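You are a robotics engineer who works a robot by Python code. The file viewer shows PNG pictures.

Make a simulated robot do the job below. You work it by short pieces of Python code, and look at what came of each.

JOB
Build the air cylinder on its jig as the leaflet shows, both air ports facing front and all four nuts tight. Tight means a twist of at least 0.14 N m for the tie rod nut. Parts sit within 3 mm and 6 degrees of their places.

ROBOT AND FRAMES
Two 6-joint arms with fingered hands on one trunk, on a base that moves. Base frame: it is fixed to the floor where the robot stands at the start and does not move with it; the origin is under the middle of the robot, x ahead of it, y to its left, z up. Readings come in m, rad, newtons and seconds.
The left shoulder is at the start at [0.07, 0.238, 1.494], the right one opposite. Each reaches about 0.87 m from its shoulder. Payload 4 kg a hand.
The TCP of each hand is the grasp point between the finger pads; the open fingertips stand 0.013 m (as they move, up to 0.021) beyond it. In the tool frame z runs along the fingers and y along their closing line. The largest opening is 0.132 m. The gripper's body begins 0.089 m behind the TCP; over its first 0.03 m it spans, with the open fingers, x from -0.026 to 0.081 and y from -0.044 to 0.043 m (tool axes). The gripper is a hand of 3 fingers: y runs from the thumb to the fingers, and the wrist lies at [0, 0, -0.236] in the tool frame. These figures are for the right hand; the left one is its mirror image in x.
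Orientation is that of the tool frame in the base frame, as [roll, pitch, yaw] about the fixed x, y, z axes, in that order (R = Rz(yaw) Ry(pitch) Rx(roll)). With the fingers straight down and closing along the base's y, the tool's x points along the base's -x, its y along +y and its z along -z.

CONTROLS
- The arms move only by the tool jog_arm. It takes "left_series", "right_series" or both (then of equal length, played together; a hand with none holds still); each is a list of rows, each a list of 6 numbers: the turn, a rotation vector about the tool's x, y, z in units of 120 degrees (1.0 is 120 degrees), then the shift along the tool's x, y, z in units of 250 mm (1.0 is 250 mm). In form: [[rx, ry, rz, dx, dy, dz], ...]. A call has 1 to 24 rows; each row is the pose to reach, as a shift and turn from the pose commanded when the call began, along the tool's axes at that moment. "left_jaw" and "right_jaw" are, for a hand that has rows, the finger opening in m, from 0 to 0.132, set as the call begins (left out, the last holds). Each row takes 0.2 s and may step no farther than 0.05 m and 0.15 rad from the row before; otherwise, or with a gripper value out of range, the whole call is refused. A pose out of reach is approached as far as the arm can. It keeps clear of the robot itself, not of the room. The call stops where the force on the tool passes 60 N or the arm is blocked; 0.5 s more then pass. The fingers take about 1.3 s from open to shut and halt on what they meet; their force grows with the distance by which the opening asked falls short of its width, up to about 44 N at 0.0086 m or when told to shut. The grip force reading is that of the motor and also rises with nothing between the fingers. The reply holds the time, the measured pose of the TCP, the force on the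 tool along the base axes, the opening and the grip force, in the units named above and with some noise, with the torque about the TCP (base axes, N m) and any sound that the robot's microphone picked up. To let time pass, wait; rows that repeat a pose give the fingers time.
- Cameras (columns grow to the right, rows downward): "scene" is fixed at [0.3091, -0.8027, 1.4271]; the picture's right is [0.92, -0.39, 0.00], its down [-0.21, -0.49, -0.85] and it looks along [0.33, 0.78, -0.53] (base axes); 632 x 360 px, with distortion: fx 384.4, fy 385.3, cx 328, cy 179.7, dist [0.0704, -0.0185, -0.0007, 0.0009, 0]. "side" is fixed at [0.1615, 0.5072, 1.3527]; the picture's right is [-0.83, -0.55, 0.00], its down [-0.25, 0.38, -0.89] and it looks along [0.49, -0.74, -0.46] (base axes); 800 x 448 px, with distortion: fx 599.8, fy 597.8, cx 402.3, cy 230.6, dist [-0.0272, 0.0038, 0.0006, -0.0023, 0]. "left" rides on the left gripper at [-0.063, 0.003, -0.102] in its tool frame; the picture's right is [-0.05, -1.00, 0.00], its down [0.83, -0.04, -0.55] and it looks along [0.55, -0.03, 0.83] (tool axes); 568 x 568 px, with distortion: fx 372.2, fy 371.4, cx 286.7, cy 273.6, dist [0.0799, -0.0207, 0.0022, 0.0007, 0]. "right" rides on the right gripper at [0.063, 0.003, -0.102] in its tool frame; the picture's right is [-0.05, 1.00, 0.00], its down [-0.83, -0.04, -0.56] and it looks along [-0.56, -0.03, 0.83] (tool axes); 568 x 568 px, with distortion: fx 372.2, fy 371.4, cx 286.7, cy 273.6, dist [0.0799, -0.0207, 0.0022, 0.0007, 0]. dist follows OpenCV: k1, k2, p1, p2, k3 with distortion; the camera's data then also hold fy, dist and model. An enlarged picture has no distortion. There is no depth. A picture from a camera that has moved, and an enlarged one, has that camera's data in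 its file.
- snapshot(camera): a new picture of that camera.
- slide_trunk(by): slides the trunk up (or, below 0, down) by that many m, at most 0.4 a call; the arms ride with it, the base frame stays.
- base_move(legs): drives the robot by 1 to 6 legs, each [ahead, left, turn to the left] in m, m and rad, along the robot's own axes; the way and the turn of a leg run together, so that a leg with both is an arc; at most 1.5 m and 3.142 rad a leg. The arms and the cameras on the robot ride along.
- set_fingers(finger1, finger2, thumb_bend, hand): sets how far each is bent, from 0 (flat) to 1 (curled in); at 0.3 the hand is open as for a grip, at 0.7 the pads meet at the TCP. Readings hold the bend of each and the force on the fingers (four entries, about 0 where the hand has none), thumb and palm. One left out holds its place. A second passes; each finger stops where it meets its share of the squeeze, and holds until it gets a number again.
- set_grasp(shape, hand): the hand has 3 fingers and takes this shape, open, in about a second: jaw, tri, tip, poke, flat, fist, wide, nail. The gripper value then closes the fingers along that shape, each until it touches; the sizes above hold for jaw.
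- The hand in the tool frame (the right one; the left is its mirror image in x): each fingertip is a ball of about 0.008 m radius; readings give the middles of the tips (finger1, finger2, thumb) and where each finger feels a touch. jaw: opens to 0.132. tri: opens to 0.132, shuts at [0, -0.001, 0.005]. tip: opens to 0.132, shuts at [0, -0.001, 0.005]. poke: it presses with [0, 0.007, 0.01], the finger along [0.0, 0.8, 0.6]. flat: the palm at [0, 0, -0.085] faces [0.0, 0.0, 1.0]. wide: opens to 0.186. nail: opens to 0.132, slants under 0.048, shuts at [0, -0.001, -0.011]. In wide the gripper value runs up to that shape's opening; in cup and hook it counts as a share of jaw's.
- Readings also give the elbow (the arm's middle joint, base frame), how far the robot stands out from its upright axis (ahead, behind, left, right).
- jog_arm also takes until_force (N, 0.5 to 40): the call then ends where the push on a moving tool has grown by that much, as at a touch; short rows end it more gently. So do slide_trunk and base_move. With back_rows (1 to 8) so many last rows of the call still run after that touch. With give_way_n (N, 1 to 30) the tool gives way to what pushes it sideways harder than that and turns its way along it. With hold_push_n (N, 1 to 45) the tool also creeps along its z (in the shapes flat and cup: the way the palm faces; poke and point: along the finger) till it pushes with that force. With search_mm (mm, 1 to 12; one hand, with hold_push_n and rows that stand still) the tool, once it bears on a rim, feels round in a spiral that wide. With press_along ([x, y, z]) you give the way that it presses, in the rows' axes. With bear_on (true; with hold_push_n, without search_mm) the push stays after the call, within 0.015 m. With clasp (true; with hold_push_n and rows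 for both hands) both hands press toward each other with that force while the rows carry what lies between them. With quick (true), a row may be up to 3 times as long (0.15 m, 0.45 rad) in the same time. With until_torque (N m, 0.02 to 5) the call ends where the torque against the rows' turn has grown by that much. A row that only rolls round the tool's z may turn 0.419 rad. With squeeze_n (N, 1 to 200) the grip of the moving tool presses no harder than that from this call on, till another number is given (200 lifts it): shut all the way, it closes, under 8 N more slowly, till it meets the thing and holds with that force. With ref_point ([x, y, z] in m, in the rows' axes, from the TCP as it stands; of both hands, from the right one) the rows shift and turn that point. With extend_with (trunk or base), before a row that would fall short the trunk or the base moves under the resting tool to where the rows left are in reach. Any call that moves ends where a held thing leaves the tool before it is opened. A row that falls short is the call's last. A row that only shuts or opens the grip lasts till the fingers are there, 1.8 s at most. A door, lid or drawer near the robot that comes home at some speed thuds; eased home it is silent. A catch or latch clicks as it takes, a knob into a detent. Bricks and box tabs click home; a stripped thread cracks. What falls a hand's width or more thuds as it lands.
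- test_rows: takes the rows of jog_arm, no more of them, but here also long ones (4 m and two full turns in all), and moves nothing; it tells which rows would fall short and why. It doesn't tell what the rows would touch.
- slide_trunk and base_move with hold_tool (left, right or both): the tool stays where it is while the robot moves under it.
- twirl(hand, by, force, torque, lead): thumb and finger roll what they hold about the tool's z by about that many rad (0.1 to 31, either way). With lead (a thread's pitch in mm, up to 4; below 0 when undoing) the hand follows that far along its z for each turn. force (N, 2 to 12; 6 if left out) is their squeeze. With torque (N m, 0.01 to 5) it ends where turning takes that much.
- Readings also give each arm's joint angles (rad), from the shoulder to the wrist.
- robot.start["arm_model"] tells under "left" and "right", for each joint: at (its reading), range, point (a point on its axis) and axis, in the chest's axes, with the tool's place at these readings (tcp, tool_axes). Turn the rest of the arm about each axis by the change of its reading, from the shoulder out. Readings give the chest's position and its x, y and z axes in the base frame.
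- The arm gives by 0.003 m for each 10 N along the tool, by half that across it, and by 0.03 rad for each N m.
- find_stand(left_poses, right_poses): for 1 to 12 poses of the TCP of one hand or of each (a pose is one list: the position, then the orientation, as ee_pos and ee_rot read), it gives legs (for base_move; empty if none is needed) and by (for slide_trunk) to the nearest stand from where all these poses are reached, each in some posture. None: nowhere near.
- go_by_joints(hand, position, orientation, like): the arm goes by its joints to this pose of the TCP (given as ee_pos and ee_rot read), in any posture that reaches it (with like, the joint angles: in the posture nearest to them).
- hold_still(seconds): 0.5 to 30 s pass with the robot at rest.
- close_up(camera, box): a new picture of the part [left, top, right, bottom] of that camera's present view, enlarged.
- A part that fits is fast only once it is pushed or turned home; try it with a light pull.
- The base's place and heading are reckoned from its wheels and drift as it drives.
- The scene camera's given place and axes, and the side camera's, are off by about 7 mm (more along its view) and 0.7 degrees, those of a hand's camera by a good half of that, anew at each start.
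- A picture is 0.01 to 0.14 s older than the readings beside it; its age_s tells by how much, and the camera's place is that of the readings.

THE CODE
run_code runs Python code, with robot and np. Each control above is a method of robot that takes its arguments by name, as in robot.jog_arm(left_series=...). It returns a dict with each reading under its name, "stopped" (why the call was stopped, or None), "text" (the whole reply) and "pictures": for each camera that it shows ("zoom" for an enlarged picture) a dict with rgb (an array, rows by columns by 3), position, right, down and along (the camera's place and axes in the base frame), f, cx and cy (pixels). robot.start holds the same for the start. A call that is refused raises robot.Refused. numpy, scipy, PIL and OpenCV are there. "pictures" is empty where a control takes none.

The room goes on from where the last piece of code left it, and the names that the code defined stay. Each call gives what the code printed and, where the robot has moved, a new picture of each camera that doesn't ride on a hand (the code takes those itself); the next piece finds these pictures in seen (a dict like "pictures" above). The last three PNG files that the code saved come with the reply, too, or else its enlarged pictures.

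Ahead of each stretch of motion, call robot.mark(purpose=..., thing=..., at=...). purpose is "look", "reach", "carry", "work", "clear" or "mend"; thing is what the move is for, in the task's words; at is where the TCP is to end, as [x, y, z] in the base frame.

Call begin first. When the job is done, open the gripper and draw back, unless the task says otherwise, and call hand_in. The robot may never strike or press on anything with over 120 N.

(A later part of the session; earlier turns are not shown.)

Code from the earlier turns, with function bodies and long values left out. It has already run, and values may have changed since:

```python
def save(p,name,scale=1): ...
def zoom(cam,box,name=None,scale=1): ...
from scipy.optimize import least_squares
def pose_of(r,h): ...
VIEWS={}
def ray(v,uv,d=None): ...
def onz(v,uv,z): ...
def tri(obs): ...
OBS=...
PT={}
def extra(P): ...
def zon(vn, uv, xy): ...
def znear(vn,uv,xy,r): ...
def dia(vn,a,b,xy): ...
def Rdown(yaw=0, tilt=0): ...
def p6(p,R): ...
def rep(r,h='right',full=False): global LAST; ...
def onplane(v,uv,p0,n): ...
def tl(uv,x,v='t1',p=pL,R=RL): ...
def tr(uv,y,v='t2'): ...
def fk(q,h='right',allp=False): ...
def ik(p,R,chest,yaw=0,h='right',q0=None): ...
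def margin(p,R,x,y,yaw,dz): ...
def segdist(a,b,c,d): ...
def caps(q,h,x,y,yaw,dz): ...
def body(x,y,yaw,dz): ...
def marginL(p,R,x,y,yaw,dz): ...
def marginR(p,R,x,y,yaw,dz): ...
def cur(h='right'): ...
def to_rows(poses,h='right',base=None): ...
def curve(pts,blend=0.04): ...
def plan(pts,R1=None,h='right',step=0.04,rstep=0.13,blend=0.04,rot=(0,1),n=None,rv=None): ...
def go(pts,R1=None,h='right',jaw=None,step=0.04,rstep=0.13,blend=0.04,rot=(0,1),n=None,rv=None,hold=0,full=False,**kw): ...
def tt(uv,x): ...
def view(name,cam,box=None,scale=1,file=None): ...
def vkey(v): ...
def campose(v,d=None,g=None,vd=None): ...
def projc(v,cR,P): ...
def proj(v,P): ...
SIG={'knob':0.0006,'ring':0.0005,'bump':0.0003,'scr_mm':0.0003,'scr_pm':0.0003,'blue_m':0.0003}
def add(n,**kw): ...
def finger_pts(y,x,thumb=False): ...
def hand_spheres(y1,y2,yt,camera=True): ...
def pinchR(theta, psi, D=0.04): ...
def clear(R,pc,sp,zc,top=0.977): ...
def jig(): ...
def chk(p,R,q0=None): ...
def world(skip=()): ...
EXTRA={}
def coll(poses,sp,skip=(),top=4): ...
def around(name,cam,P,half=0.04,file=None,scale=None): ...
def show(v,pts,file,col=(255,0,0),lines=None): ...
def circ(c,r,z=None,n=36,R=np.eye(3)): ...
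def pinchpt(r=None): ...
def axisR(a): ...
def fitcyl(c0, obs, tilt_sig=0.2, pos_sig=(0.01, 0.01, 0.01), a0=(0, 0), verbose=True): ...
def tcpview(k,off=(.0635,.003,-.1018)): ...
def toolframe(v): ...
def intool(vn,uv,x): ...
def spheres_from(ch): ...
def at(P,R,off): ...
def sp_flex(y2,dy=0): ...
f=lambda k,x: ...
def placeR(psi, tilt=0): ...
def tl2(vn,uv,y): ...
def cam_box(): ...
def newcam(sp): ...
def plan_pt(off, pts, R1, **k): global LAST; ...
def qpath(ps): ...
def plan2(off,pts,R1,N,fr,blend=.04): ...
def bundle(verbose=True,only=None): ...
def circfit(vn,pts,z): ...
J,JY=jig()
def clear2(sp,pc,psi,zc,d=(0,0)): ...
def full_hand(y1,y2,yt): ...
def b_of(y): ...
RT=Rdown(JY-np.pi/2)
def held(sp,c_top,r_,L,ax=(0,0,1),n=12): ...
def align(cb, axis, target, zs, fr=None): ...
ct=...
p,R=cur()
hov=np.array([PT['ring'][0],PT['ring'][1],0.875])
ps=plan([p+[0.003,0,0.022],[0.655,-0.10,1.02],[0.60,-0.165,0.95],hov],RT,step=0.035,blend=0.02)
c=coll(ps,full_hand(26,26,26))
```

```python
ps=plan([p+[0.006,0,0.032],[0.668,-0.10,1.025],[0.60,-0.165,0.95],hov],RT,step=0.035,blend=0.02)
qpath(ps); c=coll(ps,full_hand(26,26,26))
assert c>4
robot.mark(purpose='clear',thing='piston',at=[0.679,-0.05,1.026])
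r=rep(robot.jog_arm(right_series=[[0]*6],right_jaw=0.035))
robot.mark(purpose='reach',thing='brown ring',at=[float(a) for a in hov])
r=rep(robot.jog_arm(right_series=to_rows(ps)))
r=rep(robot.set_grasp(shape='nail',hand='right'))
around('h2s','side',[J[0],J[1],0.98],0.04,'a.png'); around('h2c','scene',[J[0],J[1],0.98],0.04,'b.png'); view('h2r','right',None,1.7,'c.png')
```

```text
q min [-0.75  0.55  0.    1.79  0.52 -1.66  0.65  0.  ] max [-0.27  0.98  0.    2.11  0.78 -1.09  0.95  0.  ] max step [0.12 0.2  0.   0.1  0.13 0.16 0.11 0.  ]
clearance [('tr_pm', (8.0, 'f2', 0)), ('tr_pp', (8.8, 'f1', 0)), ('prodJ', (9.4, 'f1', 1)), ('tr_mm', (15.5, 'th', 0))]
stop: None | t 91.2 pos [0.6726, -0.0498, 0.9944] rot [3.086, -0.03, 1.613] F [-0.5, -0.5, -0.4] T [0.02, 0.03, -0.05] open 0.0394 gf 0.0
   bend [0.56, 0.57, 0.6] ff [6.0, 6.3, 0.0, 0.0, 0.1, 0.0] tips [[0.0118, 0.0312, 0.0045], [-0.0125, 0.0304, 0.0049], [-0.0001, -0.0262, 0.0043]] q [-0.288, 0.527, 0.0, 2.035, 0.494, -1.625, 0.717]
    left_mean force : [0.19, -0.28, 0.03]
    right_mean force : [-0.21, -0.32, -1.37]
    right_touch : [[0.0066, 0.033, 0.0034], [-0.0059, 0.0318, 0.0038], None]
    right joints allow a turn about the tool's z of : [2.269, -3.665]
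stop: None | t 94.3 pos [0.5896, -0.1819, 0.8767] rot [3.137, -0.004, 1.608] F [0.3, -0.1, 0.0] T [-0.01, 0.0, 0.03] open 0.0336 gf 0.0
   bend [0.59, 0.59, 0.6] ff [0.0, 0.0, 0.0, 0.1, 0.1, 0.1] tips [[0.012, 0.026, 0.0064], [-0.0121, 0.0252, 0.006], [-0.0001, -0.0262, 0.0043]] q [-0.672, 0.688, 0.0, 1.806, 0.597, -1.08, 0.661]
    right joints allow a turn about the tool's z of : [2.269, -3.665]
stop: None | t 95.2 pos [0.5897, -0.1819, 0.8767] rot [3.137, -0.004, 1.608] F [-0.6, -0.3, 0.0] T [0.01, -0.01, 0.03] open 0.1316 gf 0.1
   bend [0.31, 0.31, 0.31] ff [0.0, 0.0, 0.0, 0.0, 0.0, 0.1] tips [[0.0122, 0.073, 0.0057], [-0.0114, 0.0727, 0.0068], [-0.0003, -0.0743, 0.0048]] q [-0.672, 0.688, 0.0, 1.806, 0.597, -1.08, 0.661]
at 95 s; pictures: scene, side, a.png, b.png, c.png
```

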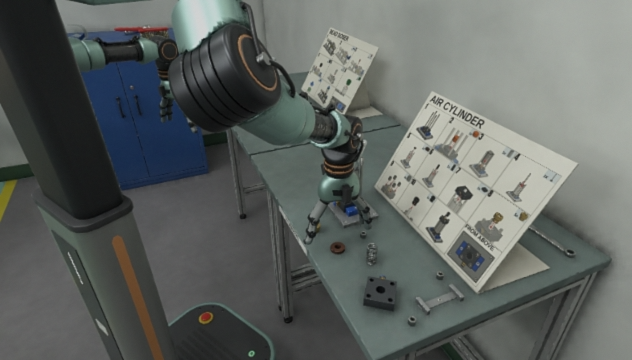

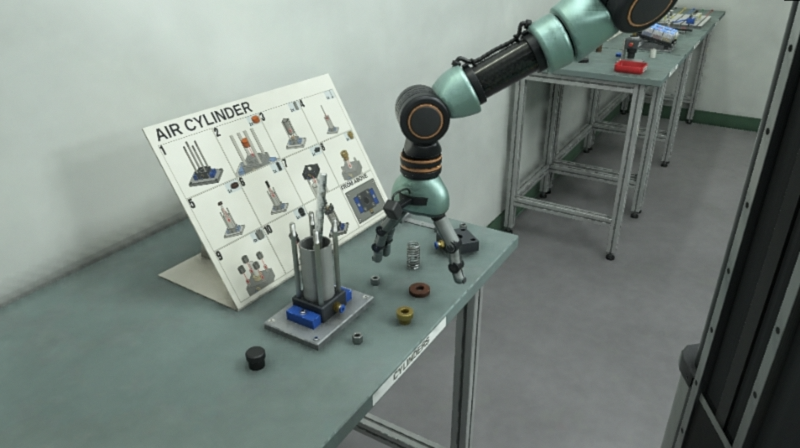

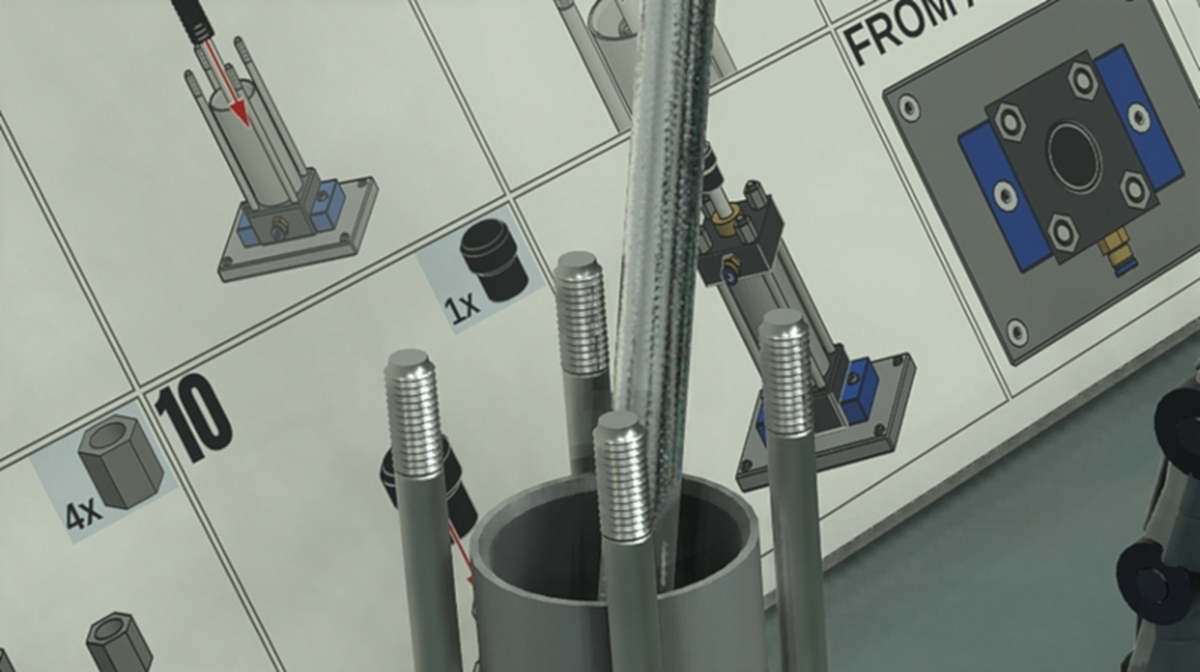

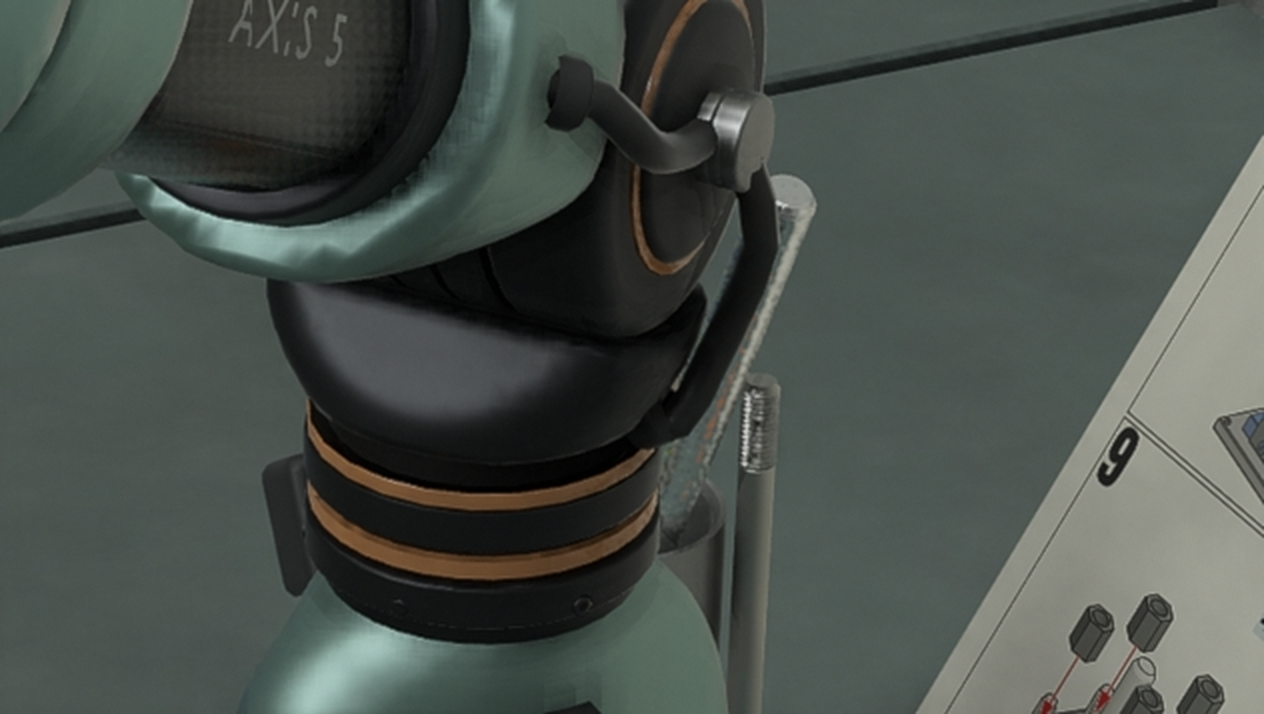

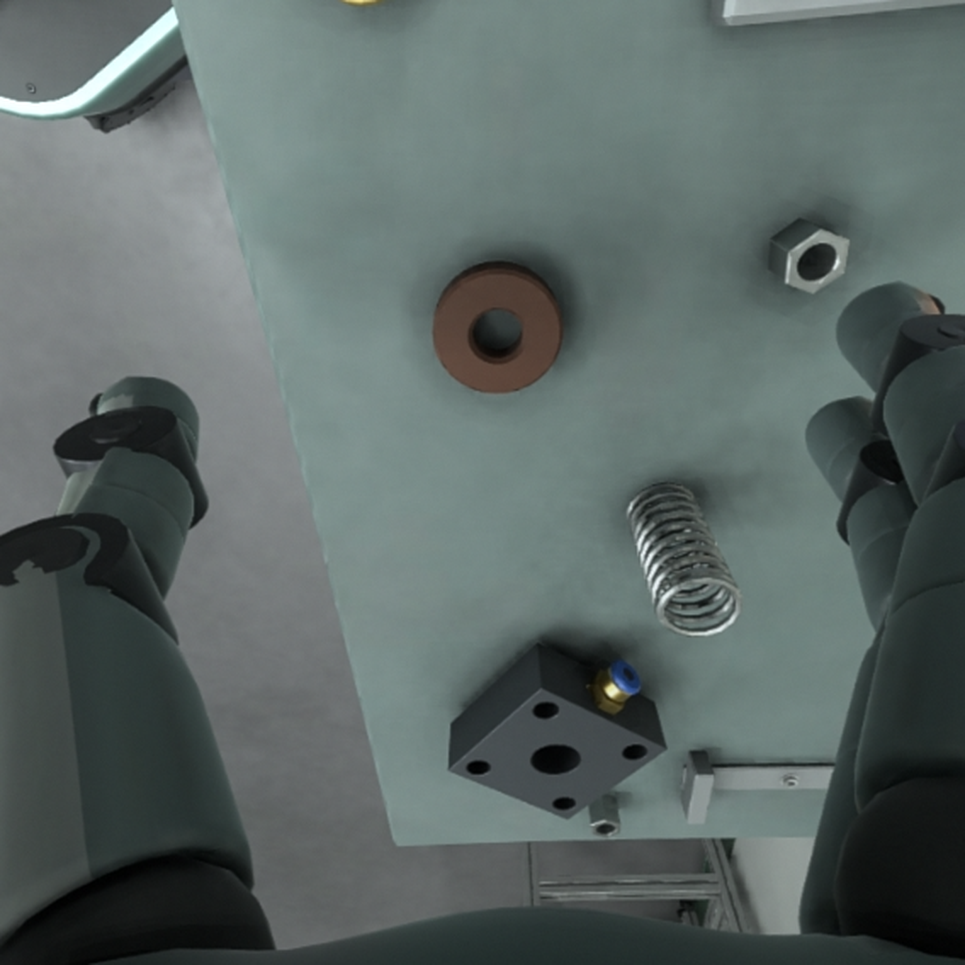

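```python
around('h3s','side',[J[0]+.01,J[1]-.01,0.955],0.11,'a.png'); around('h3c','scene',[J[0]+.015,J[1]-.01,1.0],0.05,'b.png'); around('h3t','side',[J[0]+.01,J[1]-.02,1.01],0.04,'c.png')
```

```text
at 95 s; pictures: a.png, b.png, c.png
```

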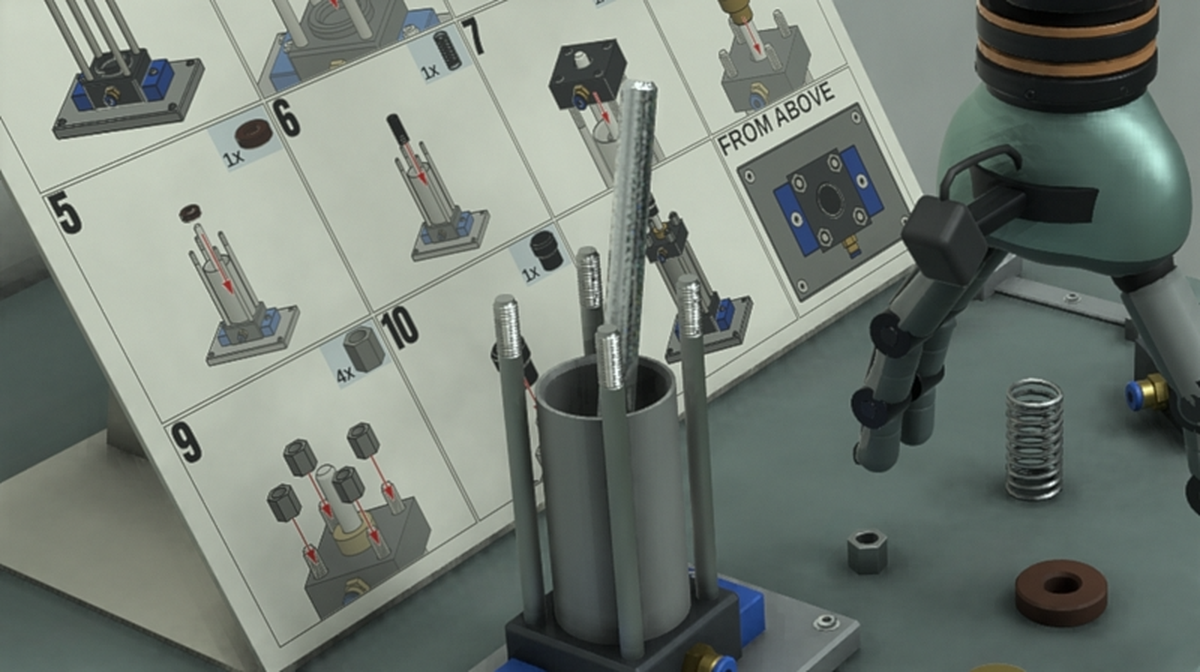

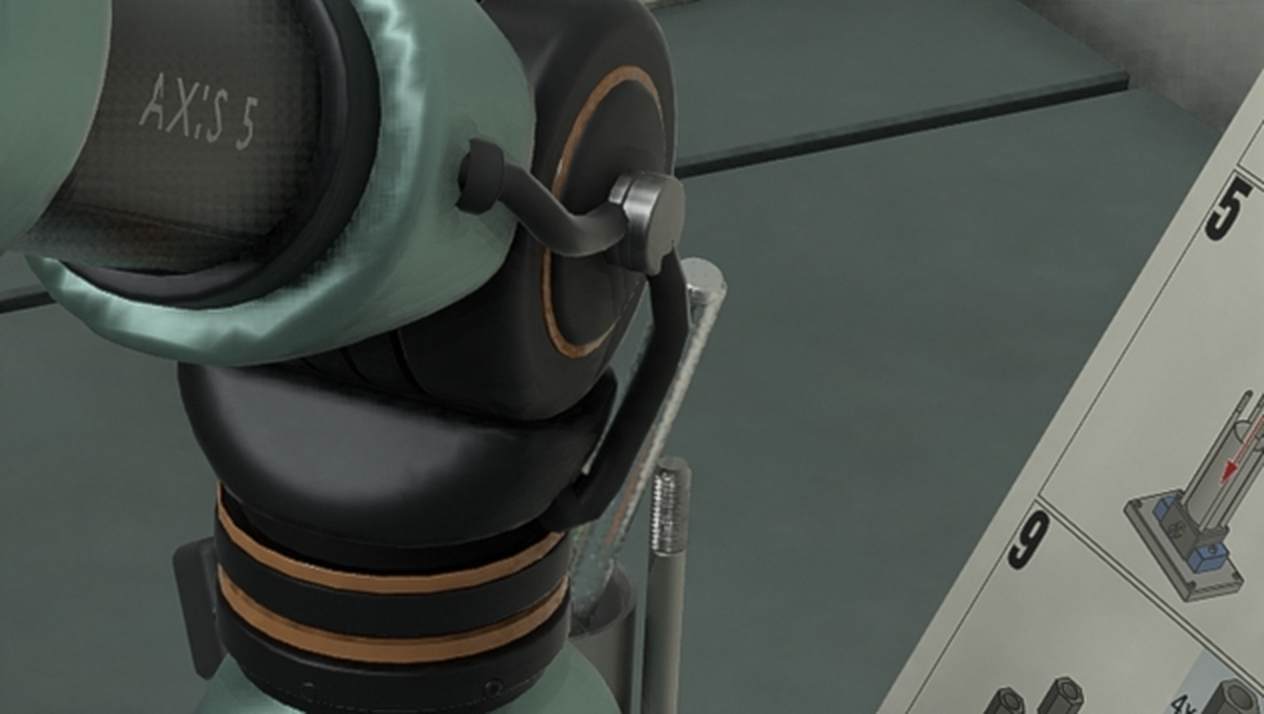

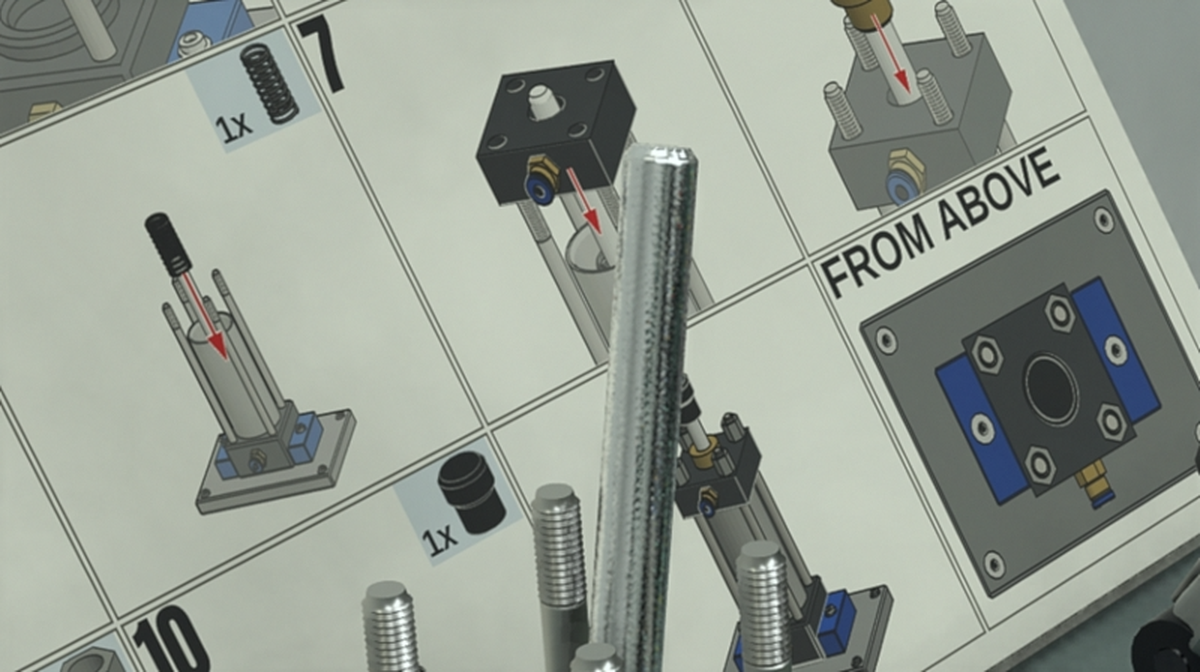

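```python
print(tri({'h3t':(663,148),'h3c':(701,272)}))
c,Ra=fitcyl([0.70,-0.09,1.03],[('h3t',('p',0),[(663,148)]),('h3c',('p',0),[(701,272)]),('h3t',('s',.006),[(621,200),(694,200),(596,600),(668,600)]),('h2s',('s',.006),[(637,50),(712,50),(615,370),(688,370),(679,540)]),('h3c',('s',.006),[(712,340),(660,460),(622,545)])],tilt_sig=1,a0=(0.2,0.2))
ax=Ra[:,2]; print('tilt',np.degrees(np.arccos(ax[2])),'piston top',c-0.122*ax,'mid',c-0.1285*ax,'bottom',c-0.135*ax)
t=(c[2]-0.944)/ax[2]; print('at tube top',c-t*ax-[*ct[:2],0])
ct2,_=fitcyl([J[0],J[1],0.944],[('h2s',('c',0,0.0227),[(472,541),(761,527),(580,604),(680,596),(560,479),(700,478)])],tilt_sig=1e-4,pos_sig=(.001,.001,.01))
around('h4s','side',[J[0],J[1],0.865],0.04,'a.png')
show('h3s',[c,c-0.122*ax],'b.png',lines=[circ([*ct[:2],0.9439],0.0227),circ([*ct[:2],0.859],0.0227)])
```

```text
[ 0.6931 -0.0905  1.0331]
centre [ 0.6929 -0.0903  1.0332] axis [-0.0046 -0.1908  0.9816] sd mm [0.3079 0.3704 0.3367] sd rad [0.0059 0.0048]
    h3t ('p', 0) [-0.25 -0.56]
    h3c ('p', 0) [-0.6   0.49]
    h3t ('s', 0.006) [-0.29 -0.26 -0.45  0.02]
    h2s ('s', 0.006) [-0.08 -0.11  0.11 -0.4   0.05]
    h3c ('s', 0.006) [-1.2  -4.63  0.16]
tilt 11.003673122573502 piston top [ 0.6934 -0.0671  0.9134] mid [ 0.6935 -0.0658  0.907 ] bottom [ 0.6935 -0.0646  0.9007]
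at tube top [ 0.014 -0.024  0.944]
centre [ 0.6792 -0.049   0.9438] axis [-0. -0.  1.] sd mm [0.6743 0.7293 0.527 ] sd rad [0.0001 0.0001]
    h2s ('c', 0, 0.0227) [-0.09 -0.06  0.21 -0.24 -0.04  0.05]
at 95 s; pictures: a.png, b.png
```

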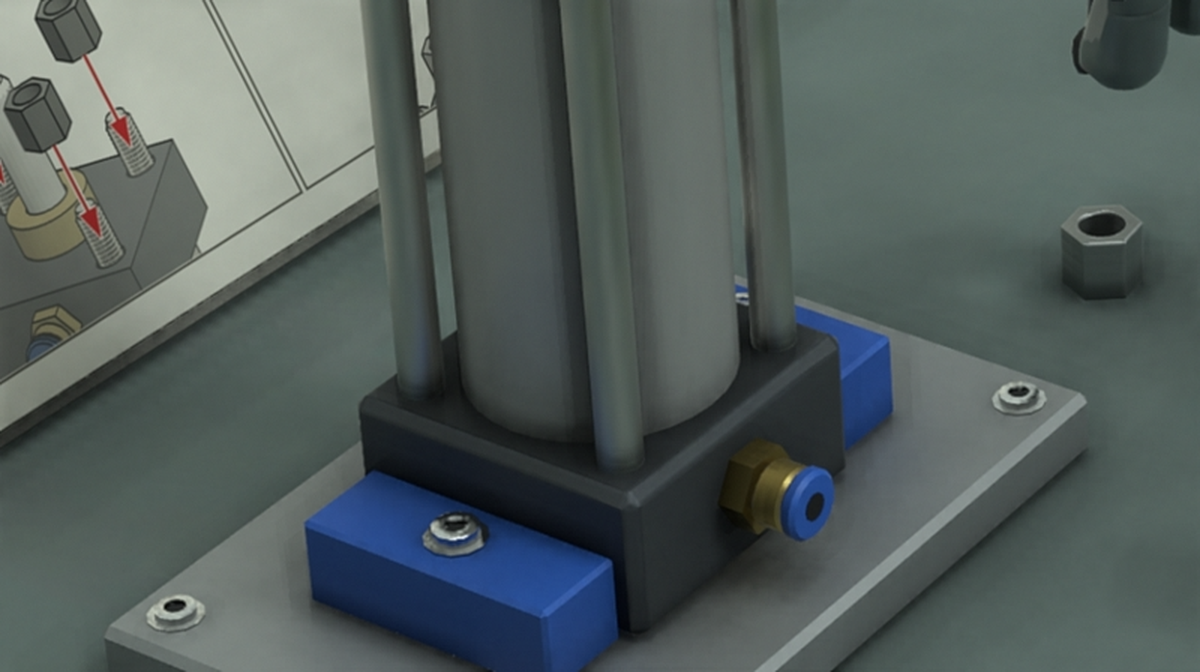

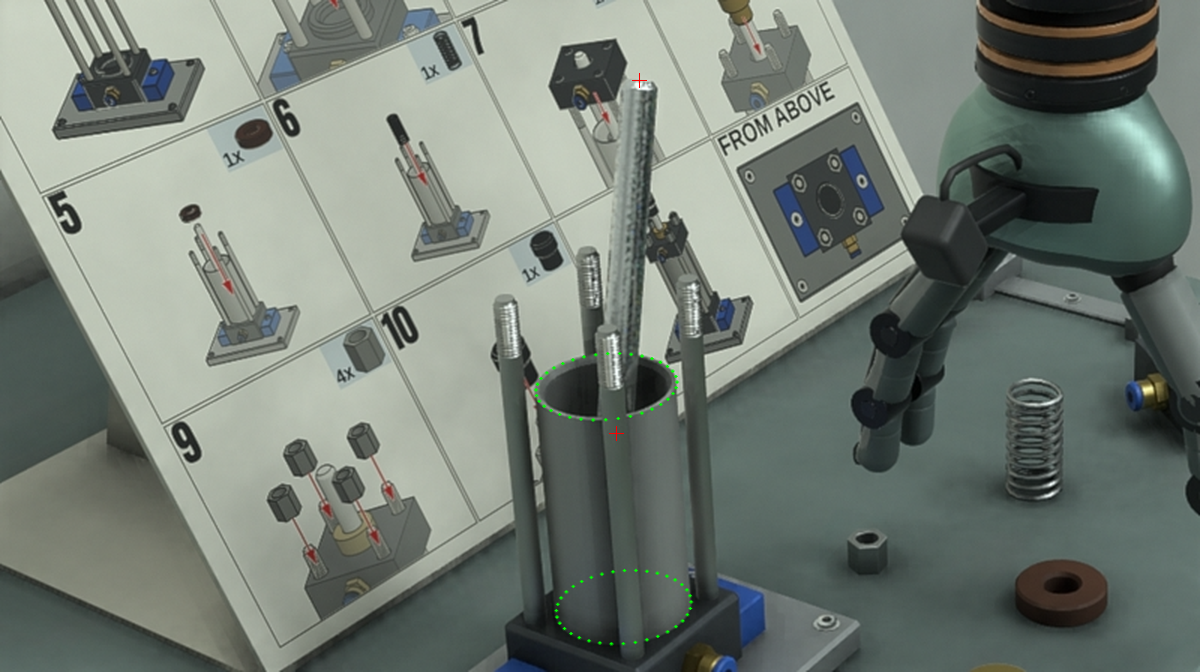

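```python
top=np.array([0.6931,-0.0905,1.0331]); d=top[:2]-ct[:2]; s=np.linalg.norm(d)/0.1285
ax=np.r_[d/0.1285,np.sqrt(1-s*s)]; piv=top-0.1285*ax; print(ax,piv)
show('h3s',[top,piv],'b.png',lines=[[top-t*ax for t in np.linspace(0,.11,23)]])
G=top-0.013*ax; P2=np.array([0.006,-0.0004,0.0047])
Rm=Rdown(JY-np.pi/2-0.08)
u=np.r_[d/np.linalg.norm(d),0]
pre=at(G+0.022*u+[0,0,.004],Rm,P2); print(G,pre)
EXTRA.pop('prodJ')
for i,t in enumerate(np.linspace(0,.09,10)): q=top-t*ax; EXTRA['lean%d'%i]=(q[:2],.0062,q[2]+0.002)
ps=plan([[0.61,-0.17,0.96],[0.67,-0.135,1.03],pre],Rm,step=0.04,blend=0.04)
qpath(ps); coll(ps,full_hand(22,58,22)); print(len(ps), robot.test_rows(right_series=to_rows(ps))['text'])
print(b_of(22))
```

```text
[ 0.1075 -0.3227  0.9404] [ 0.6793 -0.049   0.9123]
[ 0.6917 -0.0863  1.0209] [ 0.6988 -0.1132  1.0296]
q min [-0.73  0.73  0.    1.85  0.62 -1.52  0.7   0.  ] max [-0.33  1.14  0.    2.08  0.93 -1.11  1.04  0.  ] max step [0.16 0.16 0.   0.09 0.09 0.17 0.14 0.  ]
clearance [('lean', (11.8, 'f1', 5)), ('spring', (40.7, 'f2', 0)), ('ring', (41.5, 'th', 0)), ('nutB', (42.1, 'f2', 0))]
7 every row is in reach
right fingertips at the last pose, as now bent (base frame): [[0.772, -0.105, 1.022], [0.771, -0.129, 1.023], [0.625, -0.111, 1.024]]
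0.6187878787878788
at 95 s; pictures: scene, side, b.png
```

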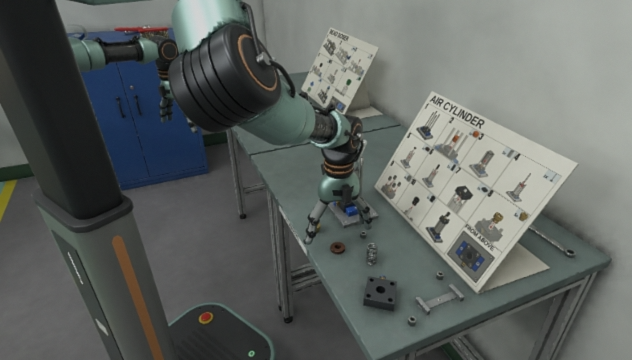

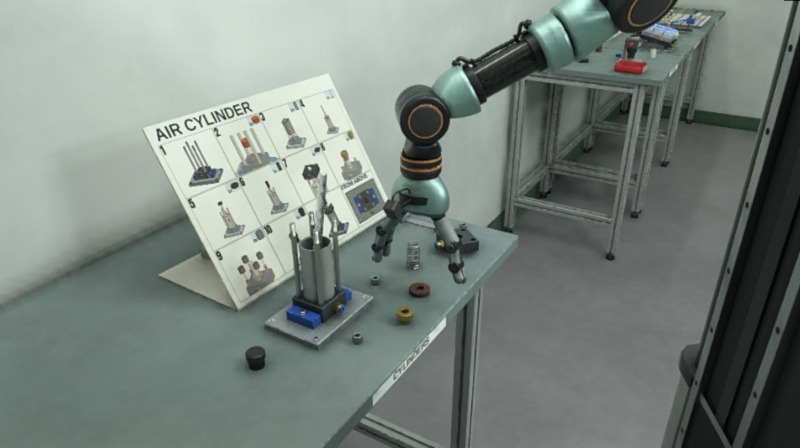

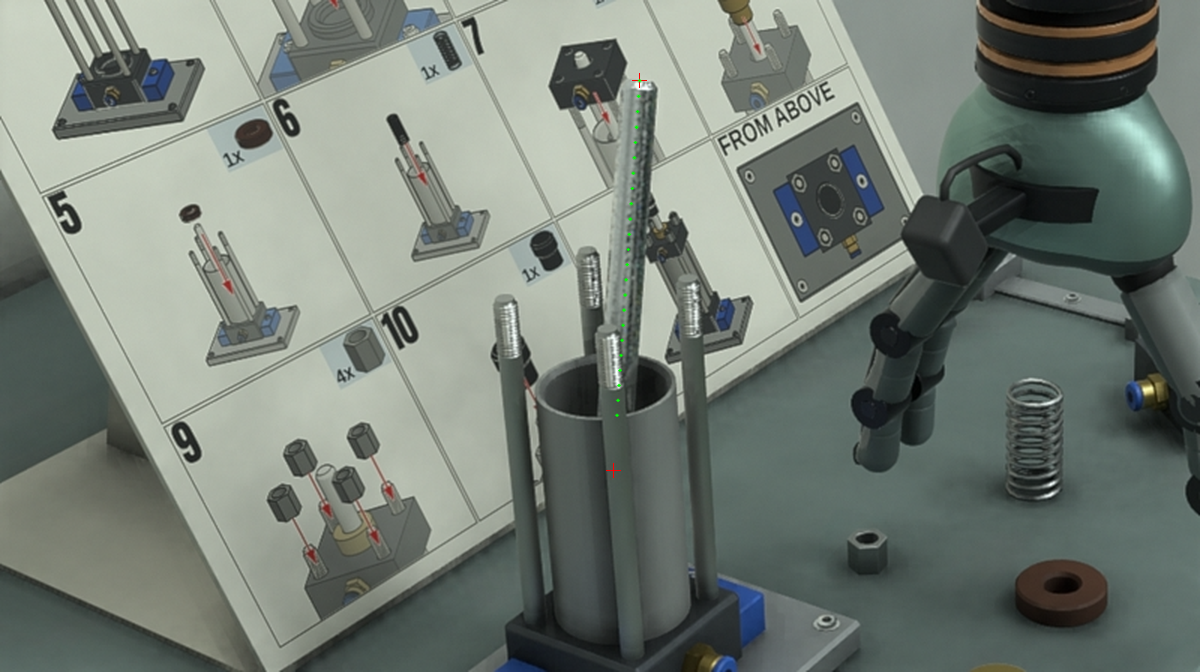

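```python
robot.mark(purpose='mend',thing='piston',at=[float(a) for a in at(G,Rm,P2)])
r=rep(robot.set_fingers(finger1=b_of(22),finger2=0.40,thumb_bend=b_of(22.5),hand='right'))
t=np.array(r['right_fingertips'])
if t[0,2]>0.003 and t[2,2]>0.002:
    r=rep(robot.jog_arm(right_series=to_rows(ps)))
    around('h5s','side',top,0.05,'a.png'); around('h5c','scene',top,0.05,'b.png'); around('h5r','right',top,0.05,'c.png')
else:
    view('h5r','right',None,1.7,'c.png'); around('h5s','side',cur()[0],0.05,'a.png'); around('h5c','scene',cur()[0],0.05,'b.png')
```

```text
stop: None | t 96.5 pos [0.5897, -0.1819, 0.8766] rot [3.137, -0.004, 1.608] F [-0.4, 0.6, 0.8] T [-0.01, 0.01, -0.02] open 0.0991 gf 0.2
   bend [0.41, 0.33, 0.3] ff [0.1, 0.0, 0.0, 0.0, 0.0, 0.0] tips [[0.0122, 0.0548, 0.0111], [-0.0125, 0.0688, 0.0045], [-0.0002, -0.0588, 0.0103]] q [-0.672, 0.688, 0.0, 1.806, 0.597, -1.08, 0.661]
    left_mean force : [-0.2, 0.22, 0.04]
    right_mean force : [-0.01, 0.23, 0.34]
stop: None | t 99.1 pos [0.6993, -0.1144, 1.0276] rot [-3.138, 0.0, 1.53] F [0.5, 0.3, -1.2] T [-0.01, -0.01, -0.01] open 0.0491 gf 0.0
   bend [0.57, 0.4, 0.61] ff [0.0, 0.1, 0.0, 0.0, 0.0, 0.1] tips [[0.0125, 0.0284, 0.0078], [-0.0119, 0.0584, 0.005], [-0.0003, -0.0357, 0.0086]] q [-0.346, 0.941, 0.0, 2.011, 0.869, -1.501, 0.923]
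    right joints allow a turn about the tool's z of : [2.094, -3.84]
at 99 s; pictures: scene, side, a.png, b.png, c.png
```

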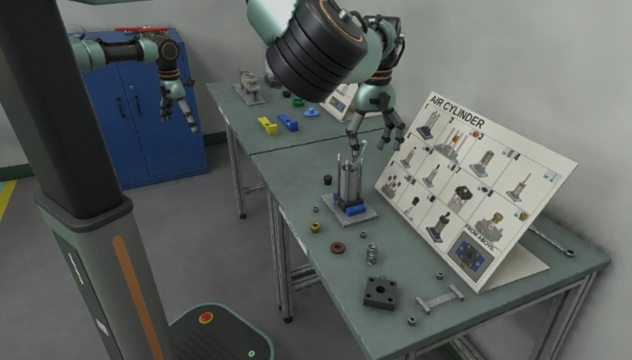

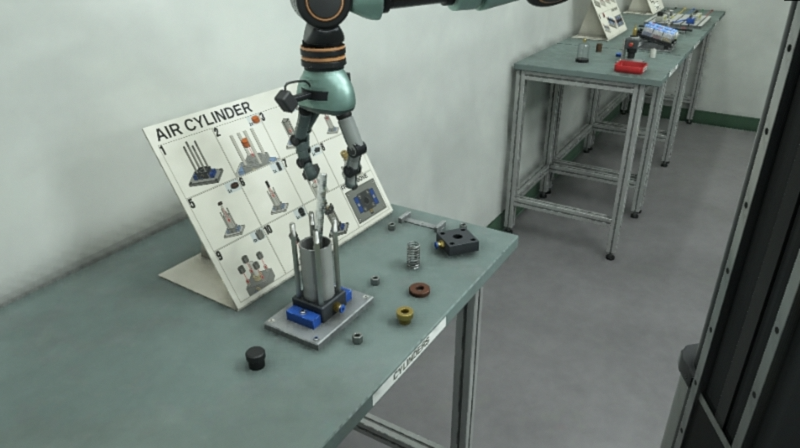

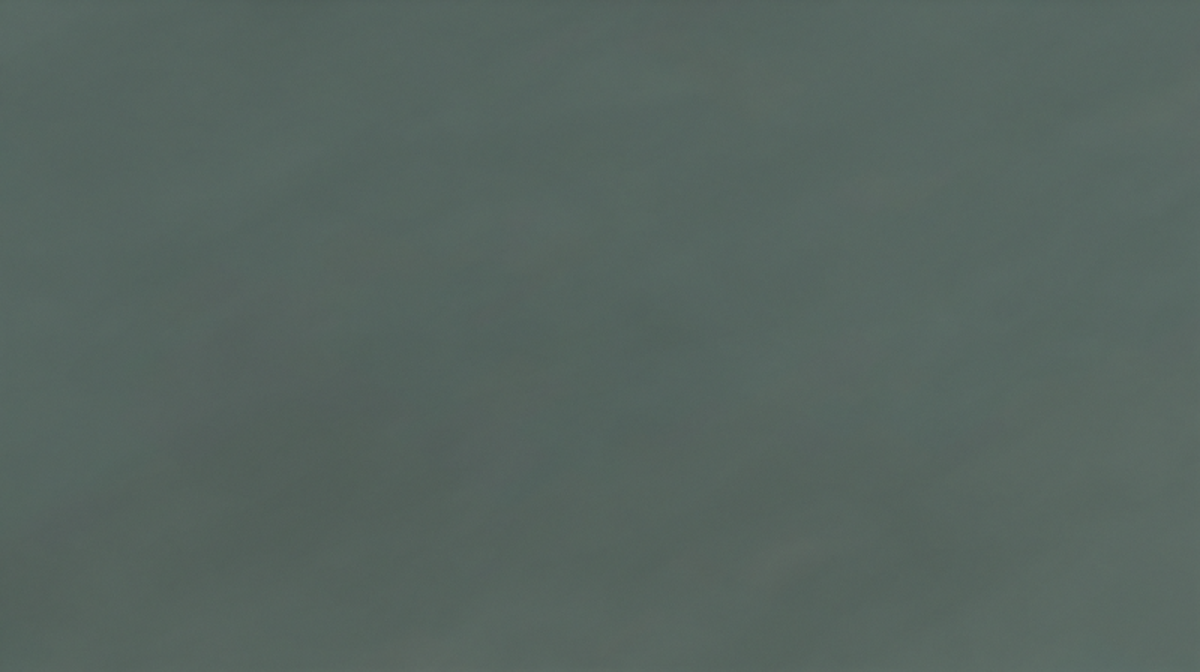

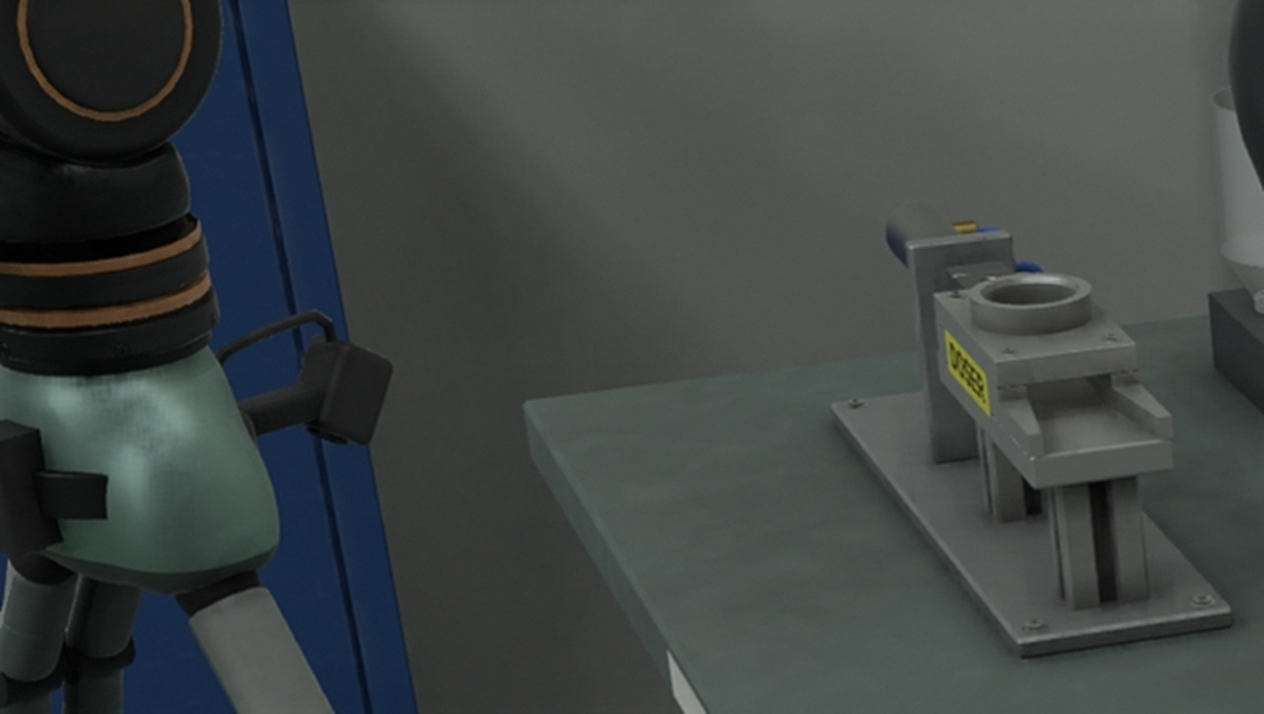

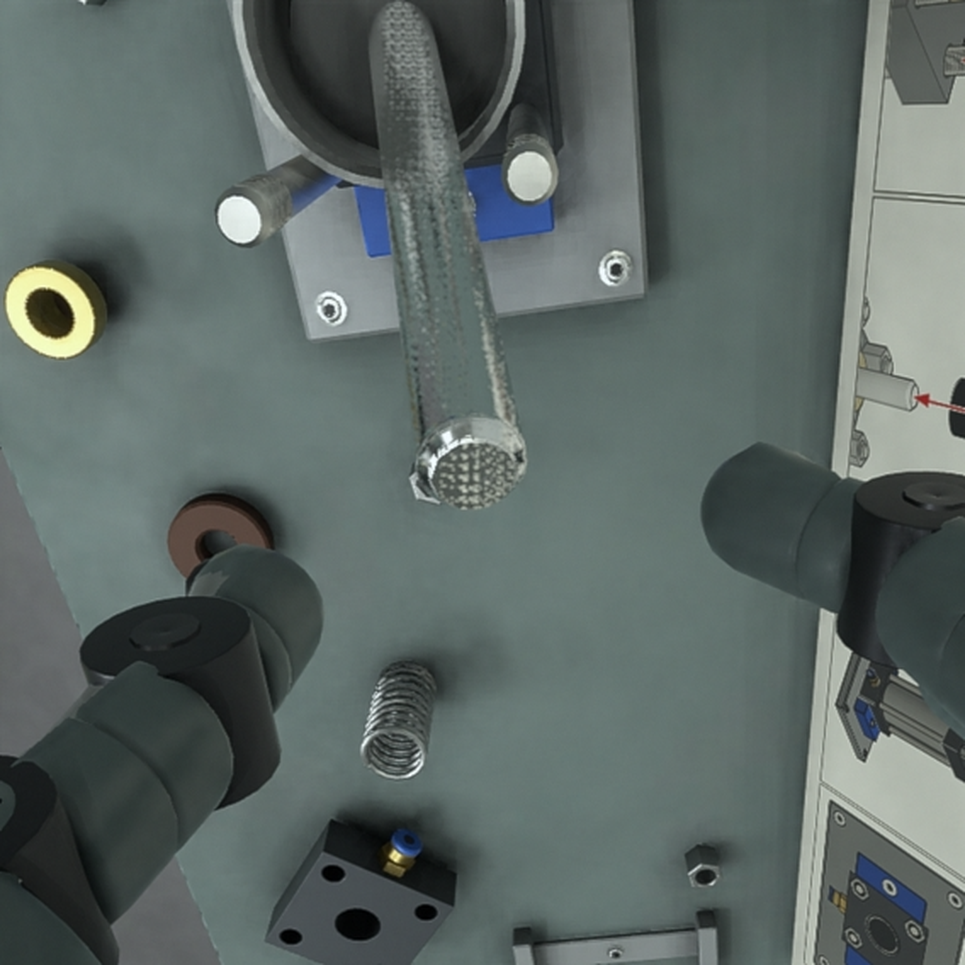

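```python
import types
used=set()
for k,f in list(globals().items()):
    if isinstance(f,types.FunctionType) and f.__globals__ is globals():
        def names(co):
            s_=set(co.co_names)
            for c_ in co.co_consts:
                if isinstance(c_,types.CodeType): s_|=names(c_)
            return s_
        for n in names(f.__code__):
            if n in globals() and not isinstance(globals()[n],(types.FunctionType,types.ModuleType,type)): used.add((n,k))
from collections import defaultdict
D_=defaultdict(list)
for n,k in used: D_[n].append(k)
print(dict(D_))
```

```text
{'VIEWS': ['_view', 'intool', 'tl', 'bundle', 'f', 'tl2', 'zon', 'around', 'tr', 'tcpview', 'show', 'circfit', 'tri', 'fitcyl', 'znear'], 'PRI': ['bundle'], 'EXTRA': ['world'], 'rg': ['marginL', 'margin', 'marginR'], 'r_': ['plan', 'held', '_fh', 'spheres_from', 'sp_flex', 'qpath', 'ik', 'newcam', 'to_rows', 'fitcyl', 'curve'], 'CT': ['toolframe'], 'x': ['bundle', 'ik', 'circfit', 'fitcyl', 'finger_pts'], 'VD': ['bundle', 'campose'], 'RODS': ['clear'], 'BYAW': ['qpath', 'chk'], 'pR': ['tr', 'tt'], 'S0': ['rep'], 'DEL': ['bundle', 'campose'], 'RR': ['tr', 'tt'], 'LAST': ['rep', 'qpath', 'plan_pt', 'cur', 'view', 'chk', 'pinchpt'], 'robot': ['_view', 'zoom', 'f', 'go'], 'CR': ['toolframe'], 'J': ['world'], 'p1': ['tl2'], 'GONE': ['world'], 'SIG': ['bundle'], 'PT': ['bundle', 'jig', 'world'], 'GC': ['campose'], 'AM': ['fk', 'ik'], 'JY': ['world'], 'CAMS': ['bundle'], 'R1_': ['tl2'], 'v': ['tt'], 'OBS': ['add', 'bundle'], 'G': ['bundle', 'campose'], 'TZ': ['world', 'coll'], 'BAX': ['placeR'], 'U': ['to_rows'], 'KNOWN': ['bundle'], 'cb_': ['newcam']}
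at 99 s; pictures: none, as the robot has not moved
```

```python
Gp=G.copy()
def _fg(g):
    r=[g/np.array([.02,.02,.03])]
    for n in OBS:
        if n not in PT: continue
        for k,uv in OBS[n].items():
            v=VIEWS[k]; cR=campose(v,None,g); mm=(projc(v,cR,PT[n][None])[0]-np.array(uv))/(v['f']*v['scale'])*np.linalg.norm(PT[n]-cR[0]); r.append(mm/SIG.get(n,.0002))
    return np.concatenate(r)
sg=least_squares(_fg,np.zeros(3),x_scale=.001,loss='soft_l1',f_scale=2); G=sg.x.copy(); G_BACKUP=G.copy(); print(G,np.median(np.abs(sg.fun)))
print(tri({'h3t':(663,148),'h3c':(701,272)}), 'was [0.6931 -0.0905 1.0331]', tri({'g9s':(582,191),'g9c':(629,223)}),'was [0.6801 -0.0479 1.0089]')
around('h5s','side',top,0.05,'a.png'); around('h5c','scene',top,0.05,'b.png')
```

```text
[ 0.0008 -0.0003  0.001 ] 0.27036890779680023
[ 0.6931 -0.0905  1.0331] was [0.6931 -0.0905 1.0331] [ 0.6801 -0.0479  1.0089] was [0.6801 -0.0479 1.0089]
at 99 s; pictures: a.png, b.png
```

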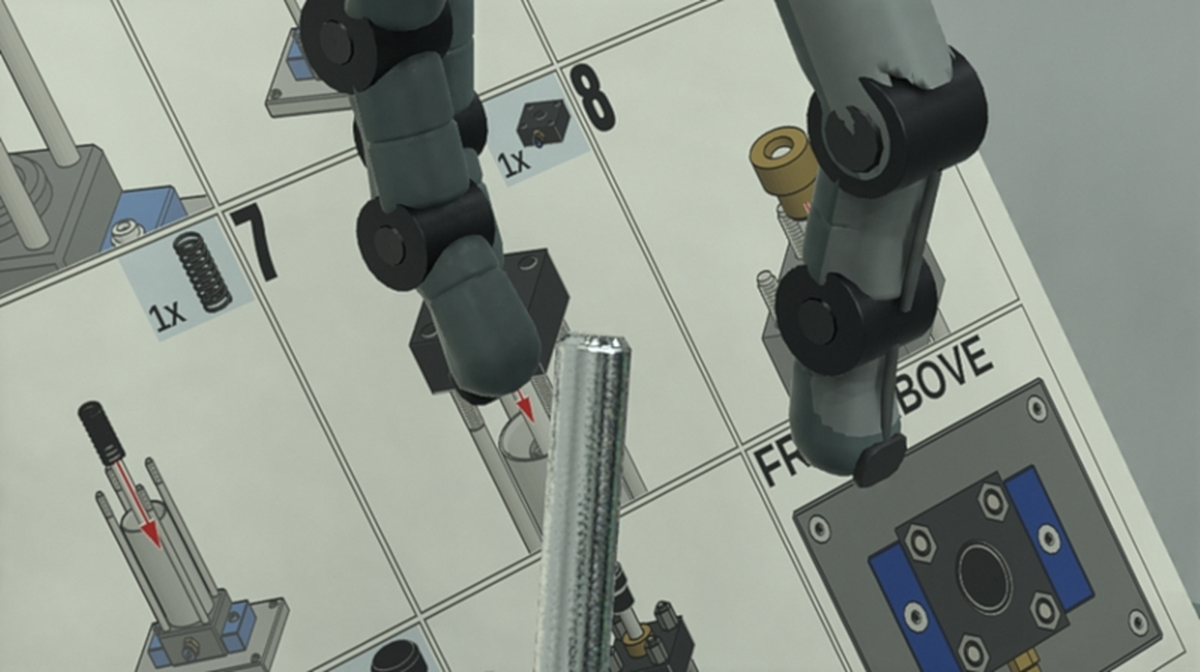

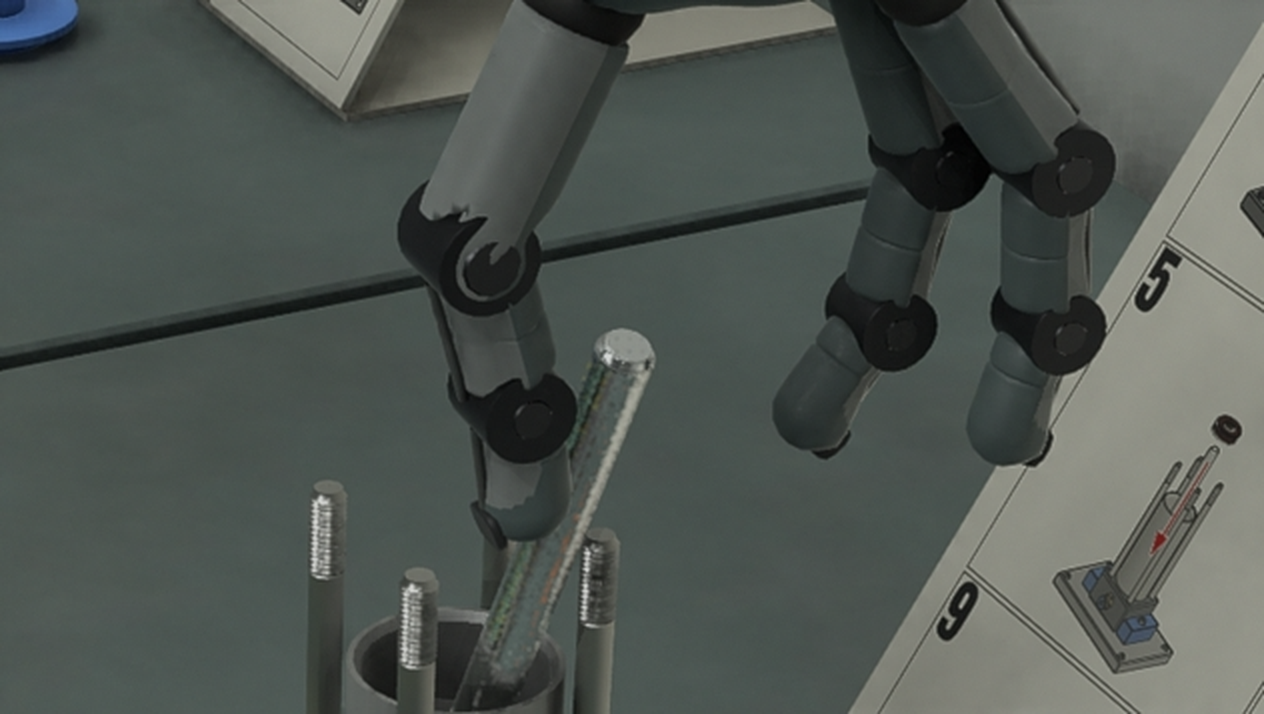

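```python
r=robot.snapshot(camera='right'); print(r.keys()); print(r['text'][:1500])
print(tri({'h5s':(490,350),'h5c':(812,410)}), tri({'h5s':(842,425),'h5c':(528,497)}), tri({'h5s':(594,338),'h5c':(626,345)}))
print(pinchpt())
```

```text
dict_keys(['stopped', 'text', 'taken', 'pictures'])
taken
[ 0.7273 -0.1031  1.0186] [ 0.6617 -0.1123  1.0172] [ 0.6928 -0.0898  1.0328]
[[ 0.7282 -0.1031  1.0197]
 [ 0.7571 -0.1287  1.0224]
 [ 0.6636 -0.1132  1.0191]]
at 99 s; pictures: none, as the robot has not moved
```

```python
top=np.array([0.6929,-0.0901,1.0329]); Gp=top-0.013*ax
tgt=at(Gp+[0.001,-0.0004,0.001],Rm,P2)
r=go([tgt],Rm,n=4,hold=3,squeeze_n=12)
print(pinchpt()-Gp)
around('h6s','side',top,0.05,'a.png'); around('h6c','scene',top,0.05,'b.png'); around('h6r','right',top,0.04,'c.png')
```

```text
stop: None | t 100.7 pos [0.6915, -0.0925, 1.0271] rot [-3.138, 0.0, 1.53] F [-0.8, 0.1, 1.1] T [0.0, 0.02, 0.02] open 0.0332 gf 0.0
   bend [0.61, 0.4, 0.61] ff [0.0, 0.0, 0.1, 0.1, 0.0, 0.0] tips [[0.0123, 0.0232, 0.006], [-0.0119, 0.0584, 0.005], [0.0004, -0.0242, 0.0031]] q [-0.286, 0.81, 0.0, 2.03, 0.771, -1.611, 0.899]
    left_mean force : [0.31, 0.05, -0.11]
    right_mean force : [-0.1, 0.36, 0.2]
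    right joints allow a turn about the tool's z of : [2.094, -3.84]
[[ 0.0237  0.0047  0.0003]
 [ 0.0578 -0.0209  0.0012]
 [-0.0242 -0.0052  0.0034]]
at 101 s; pictures: scene, side, a.png, b.png, c.png
```

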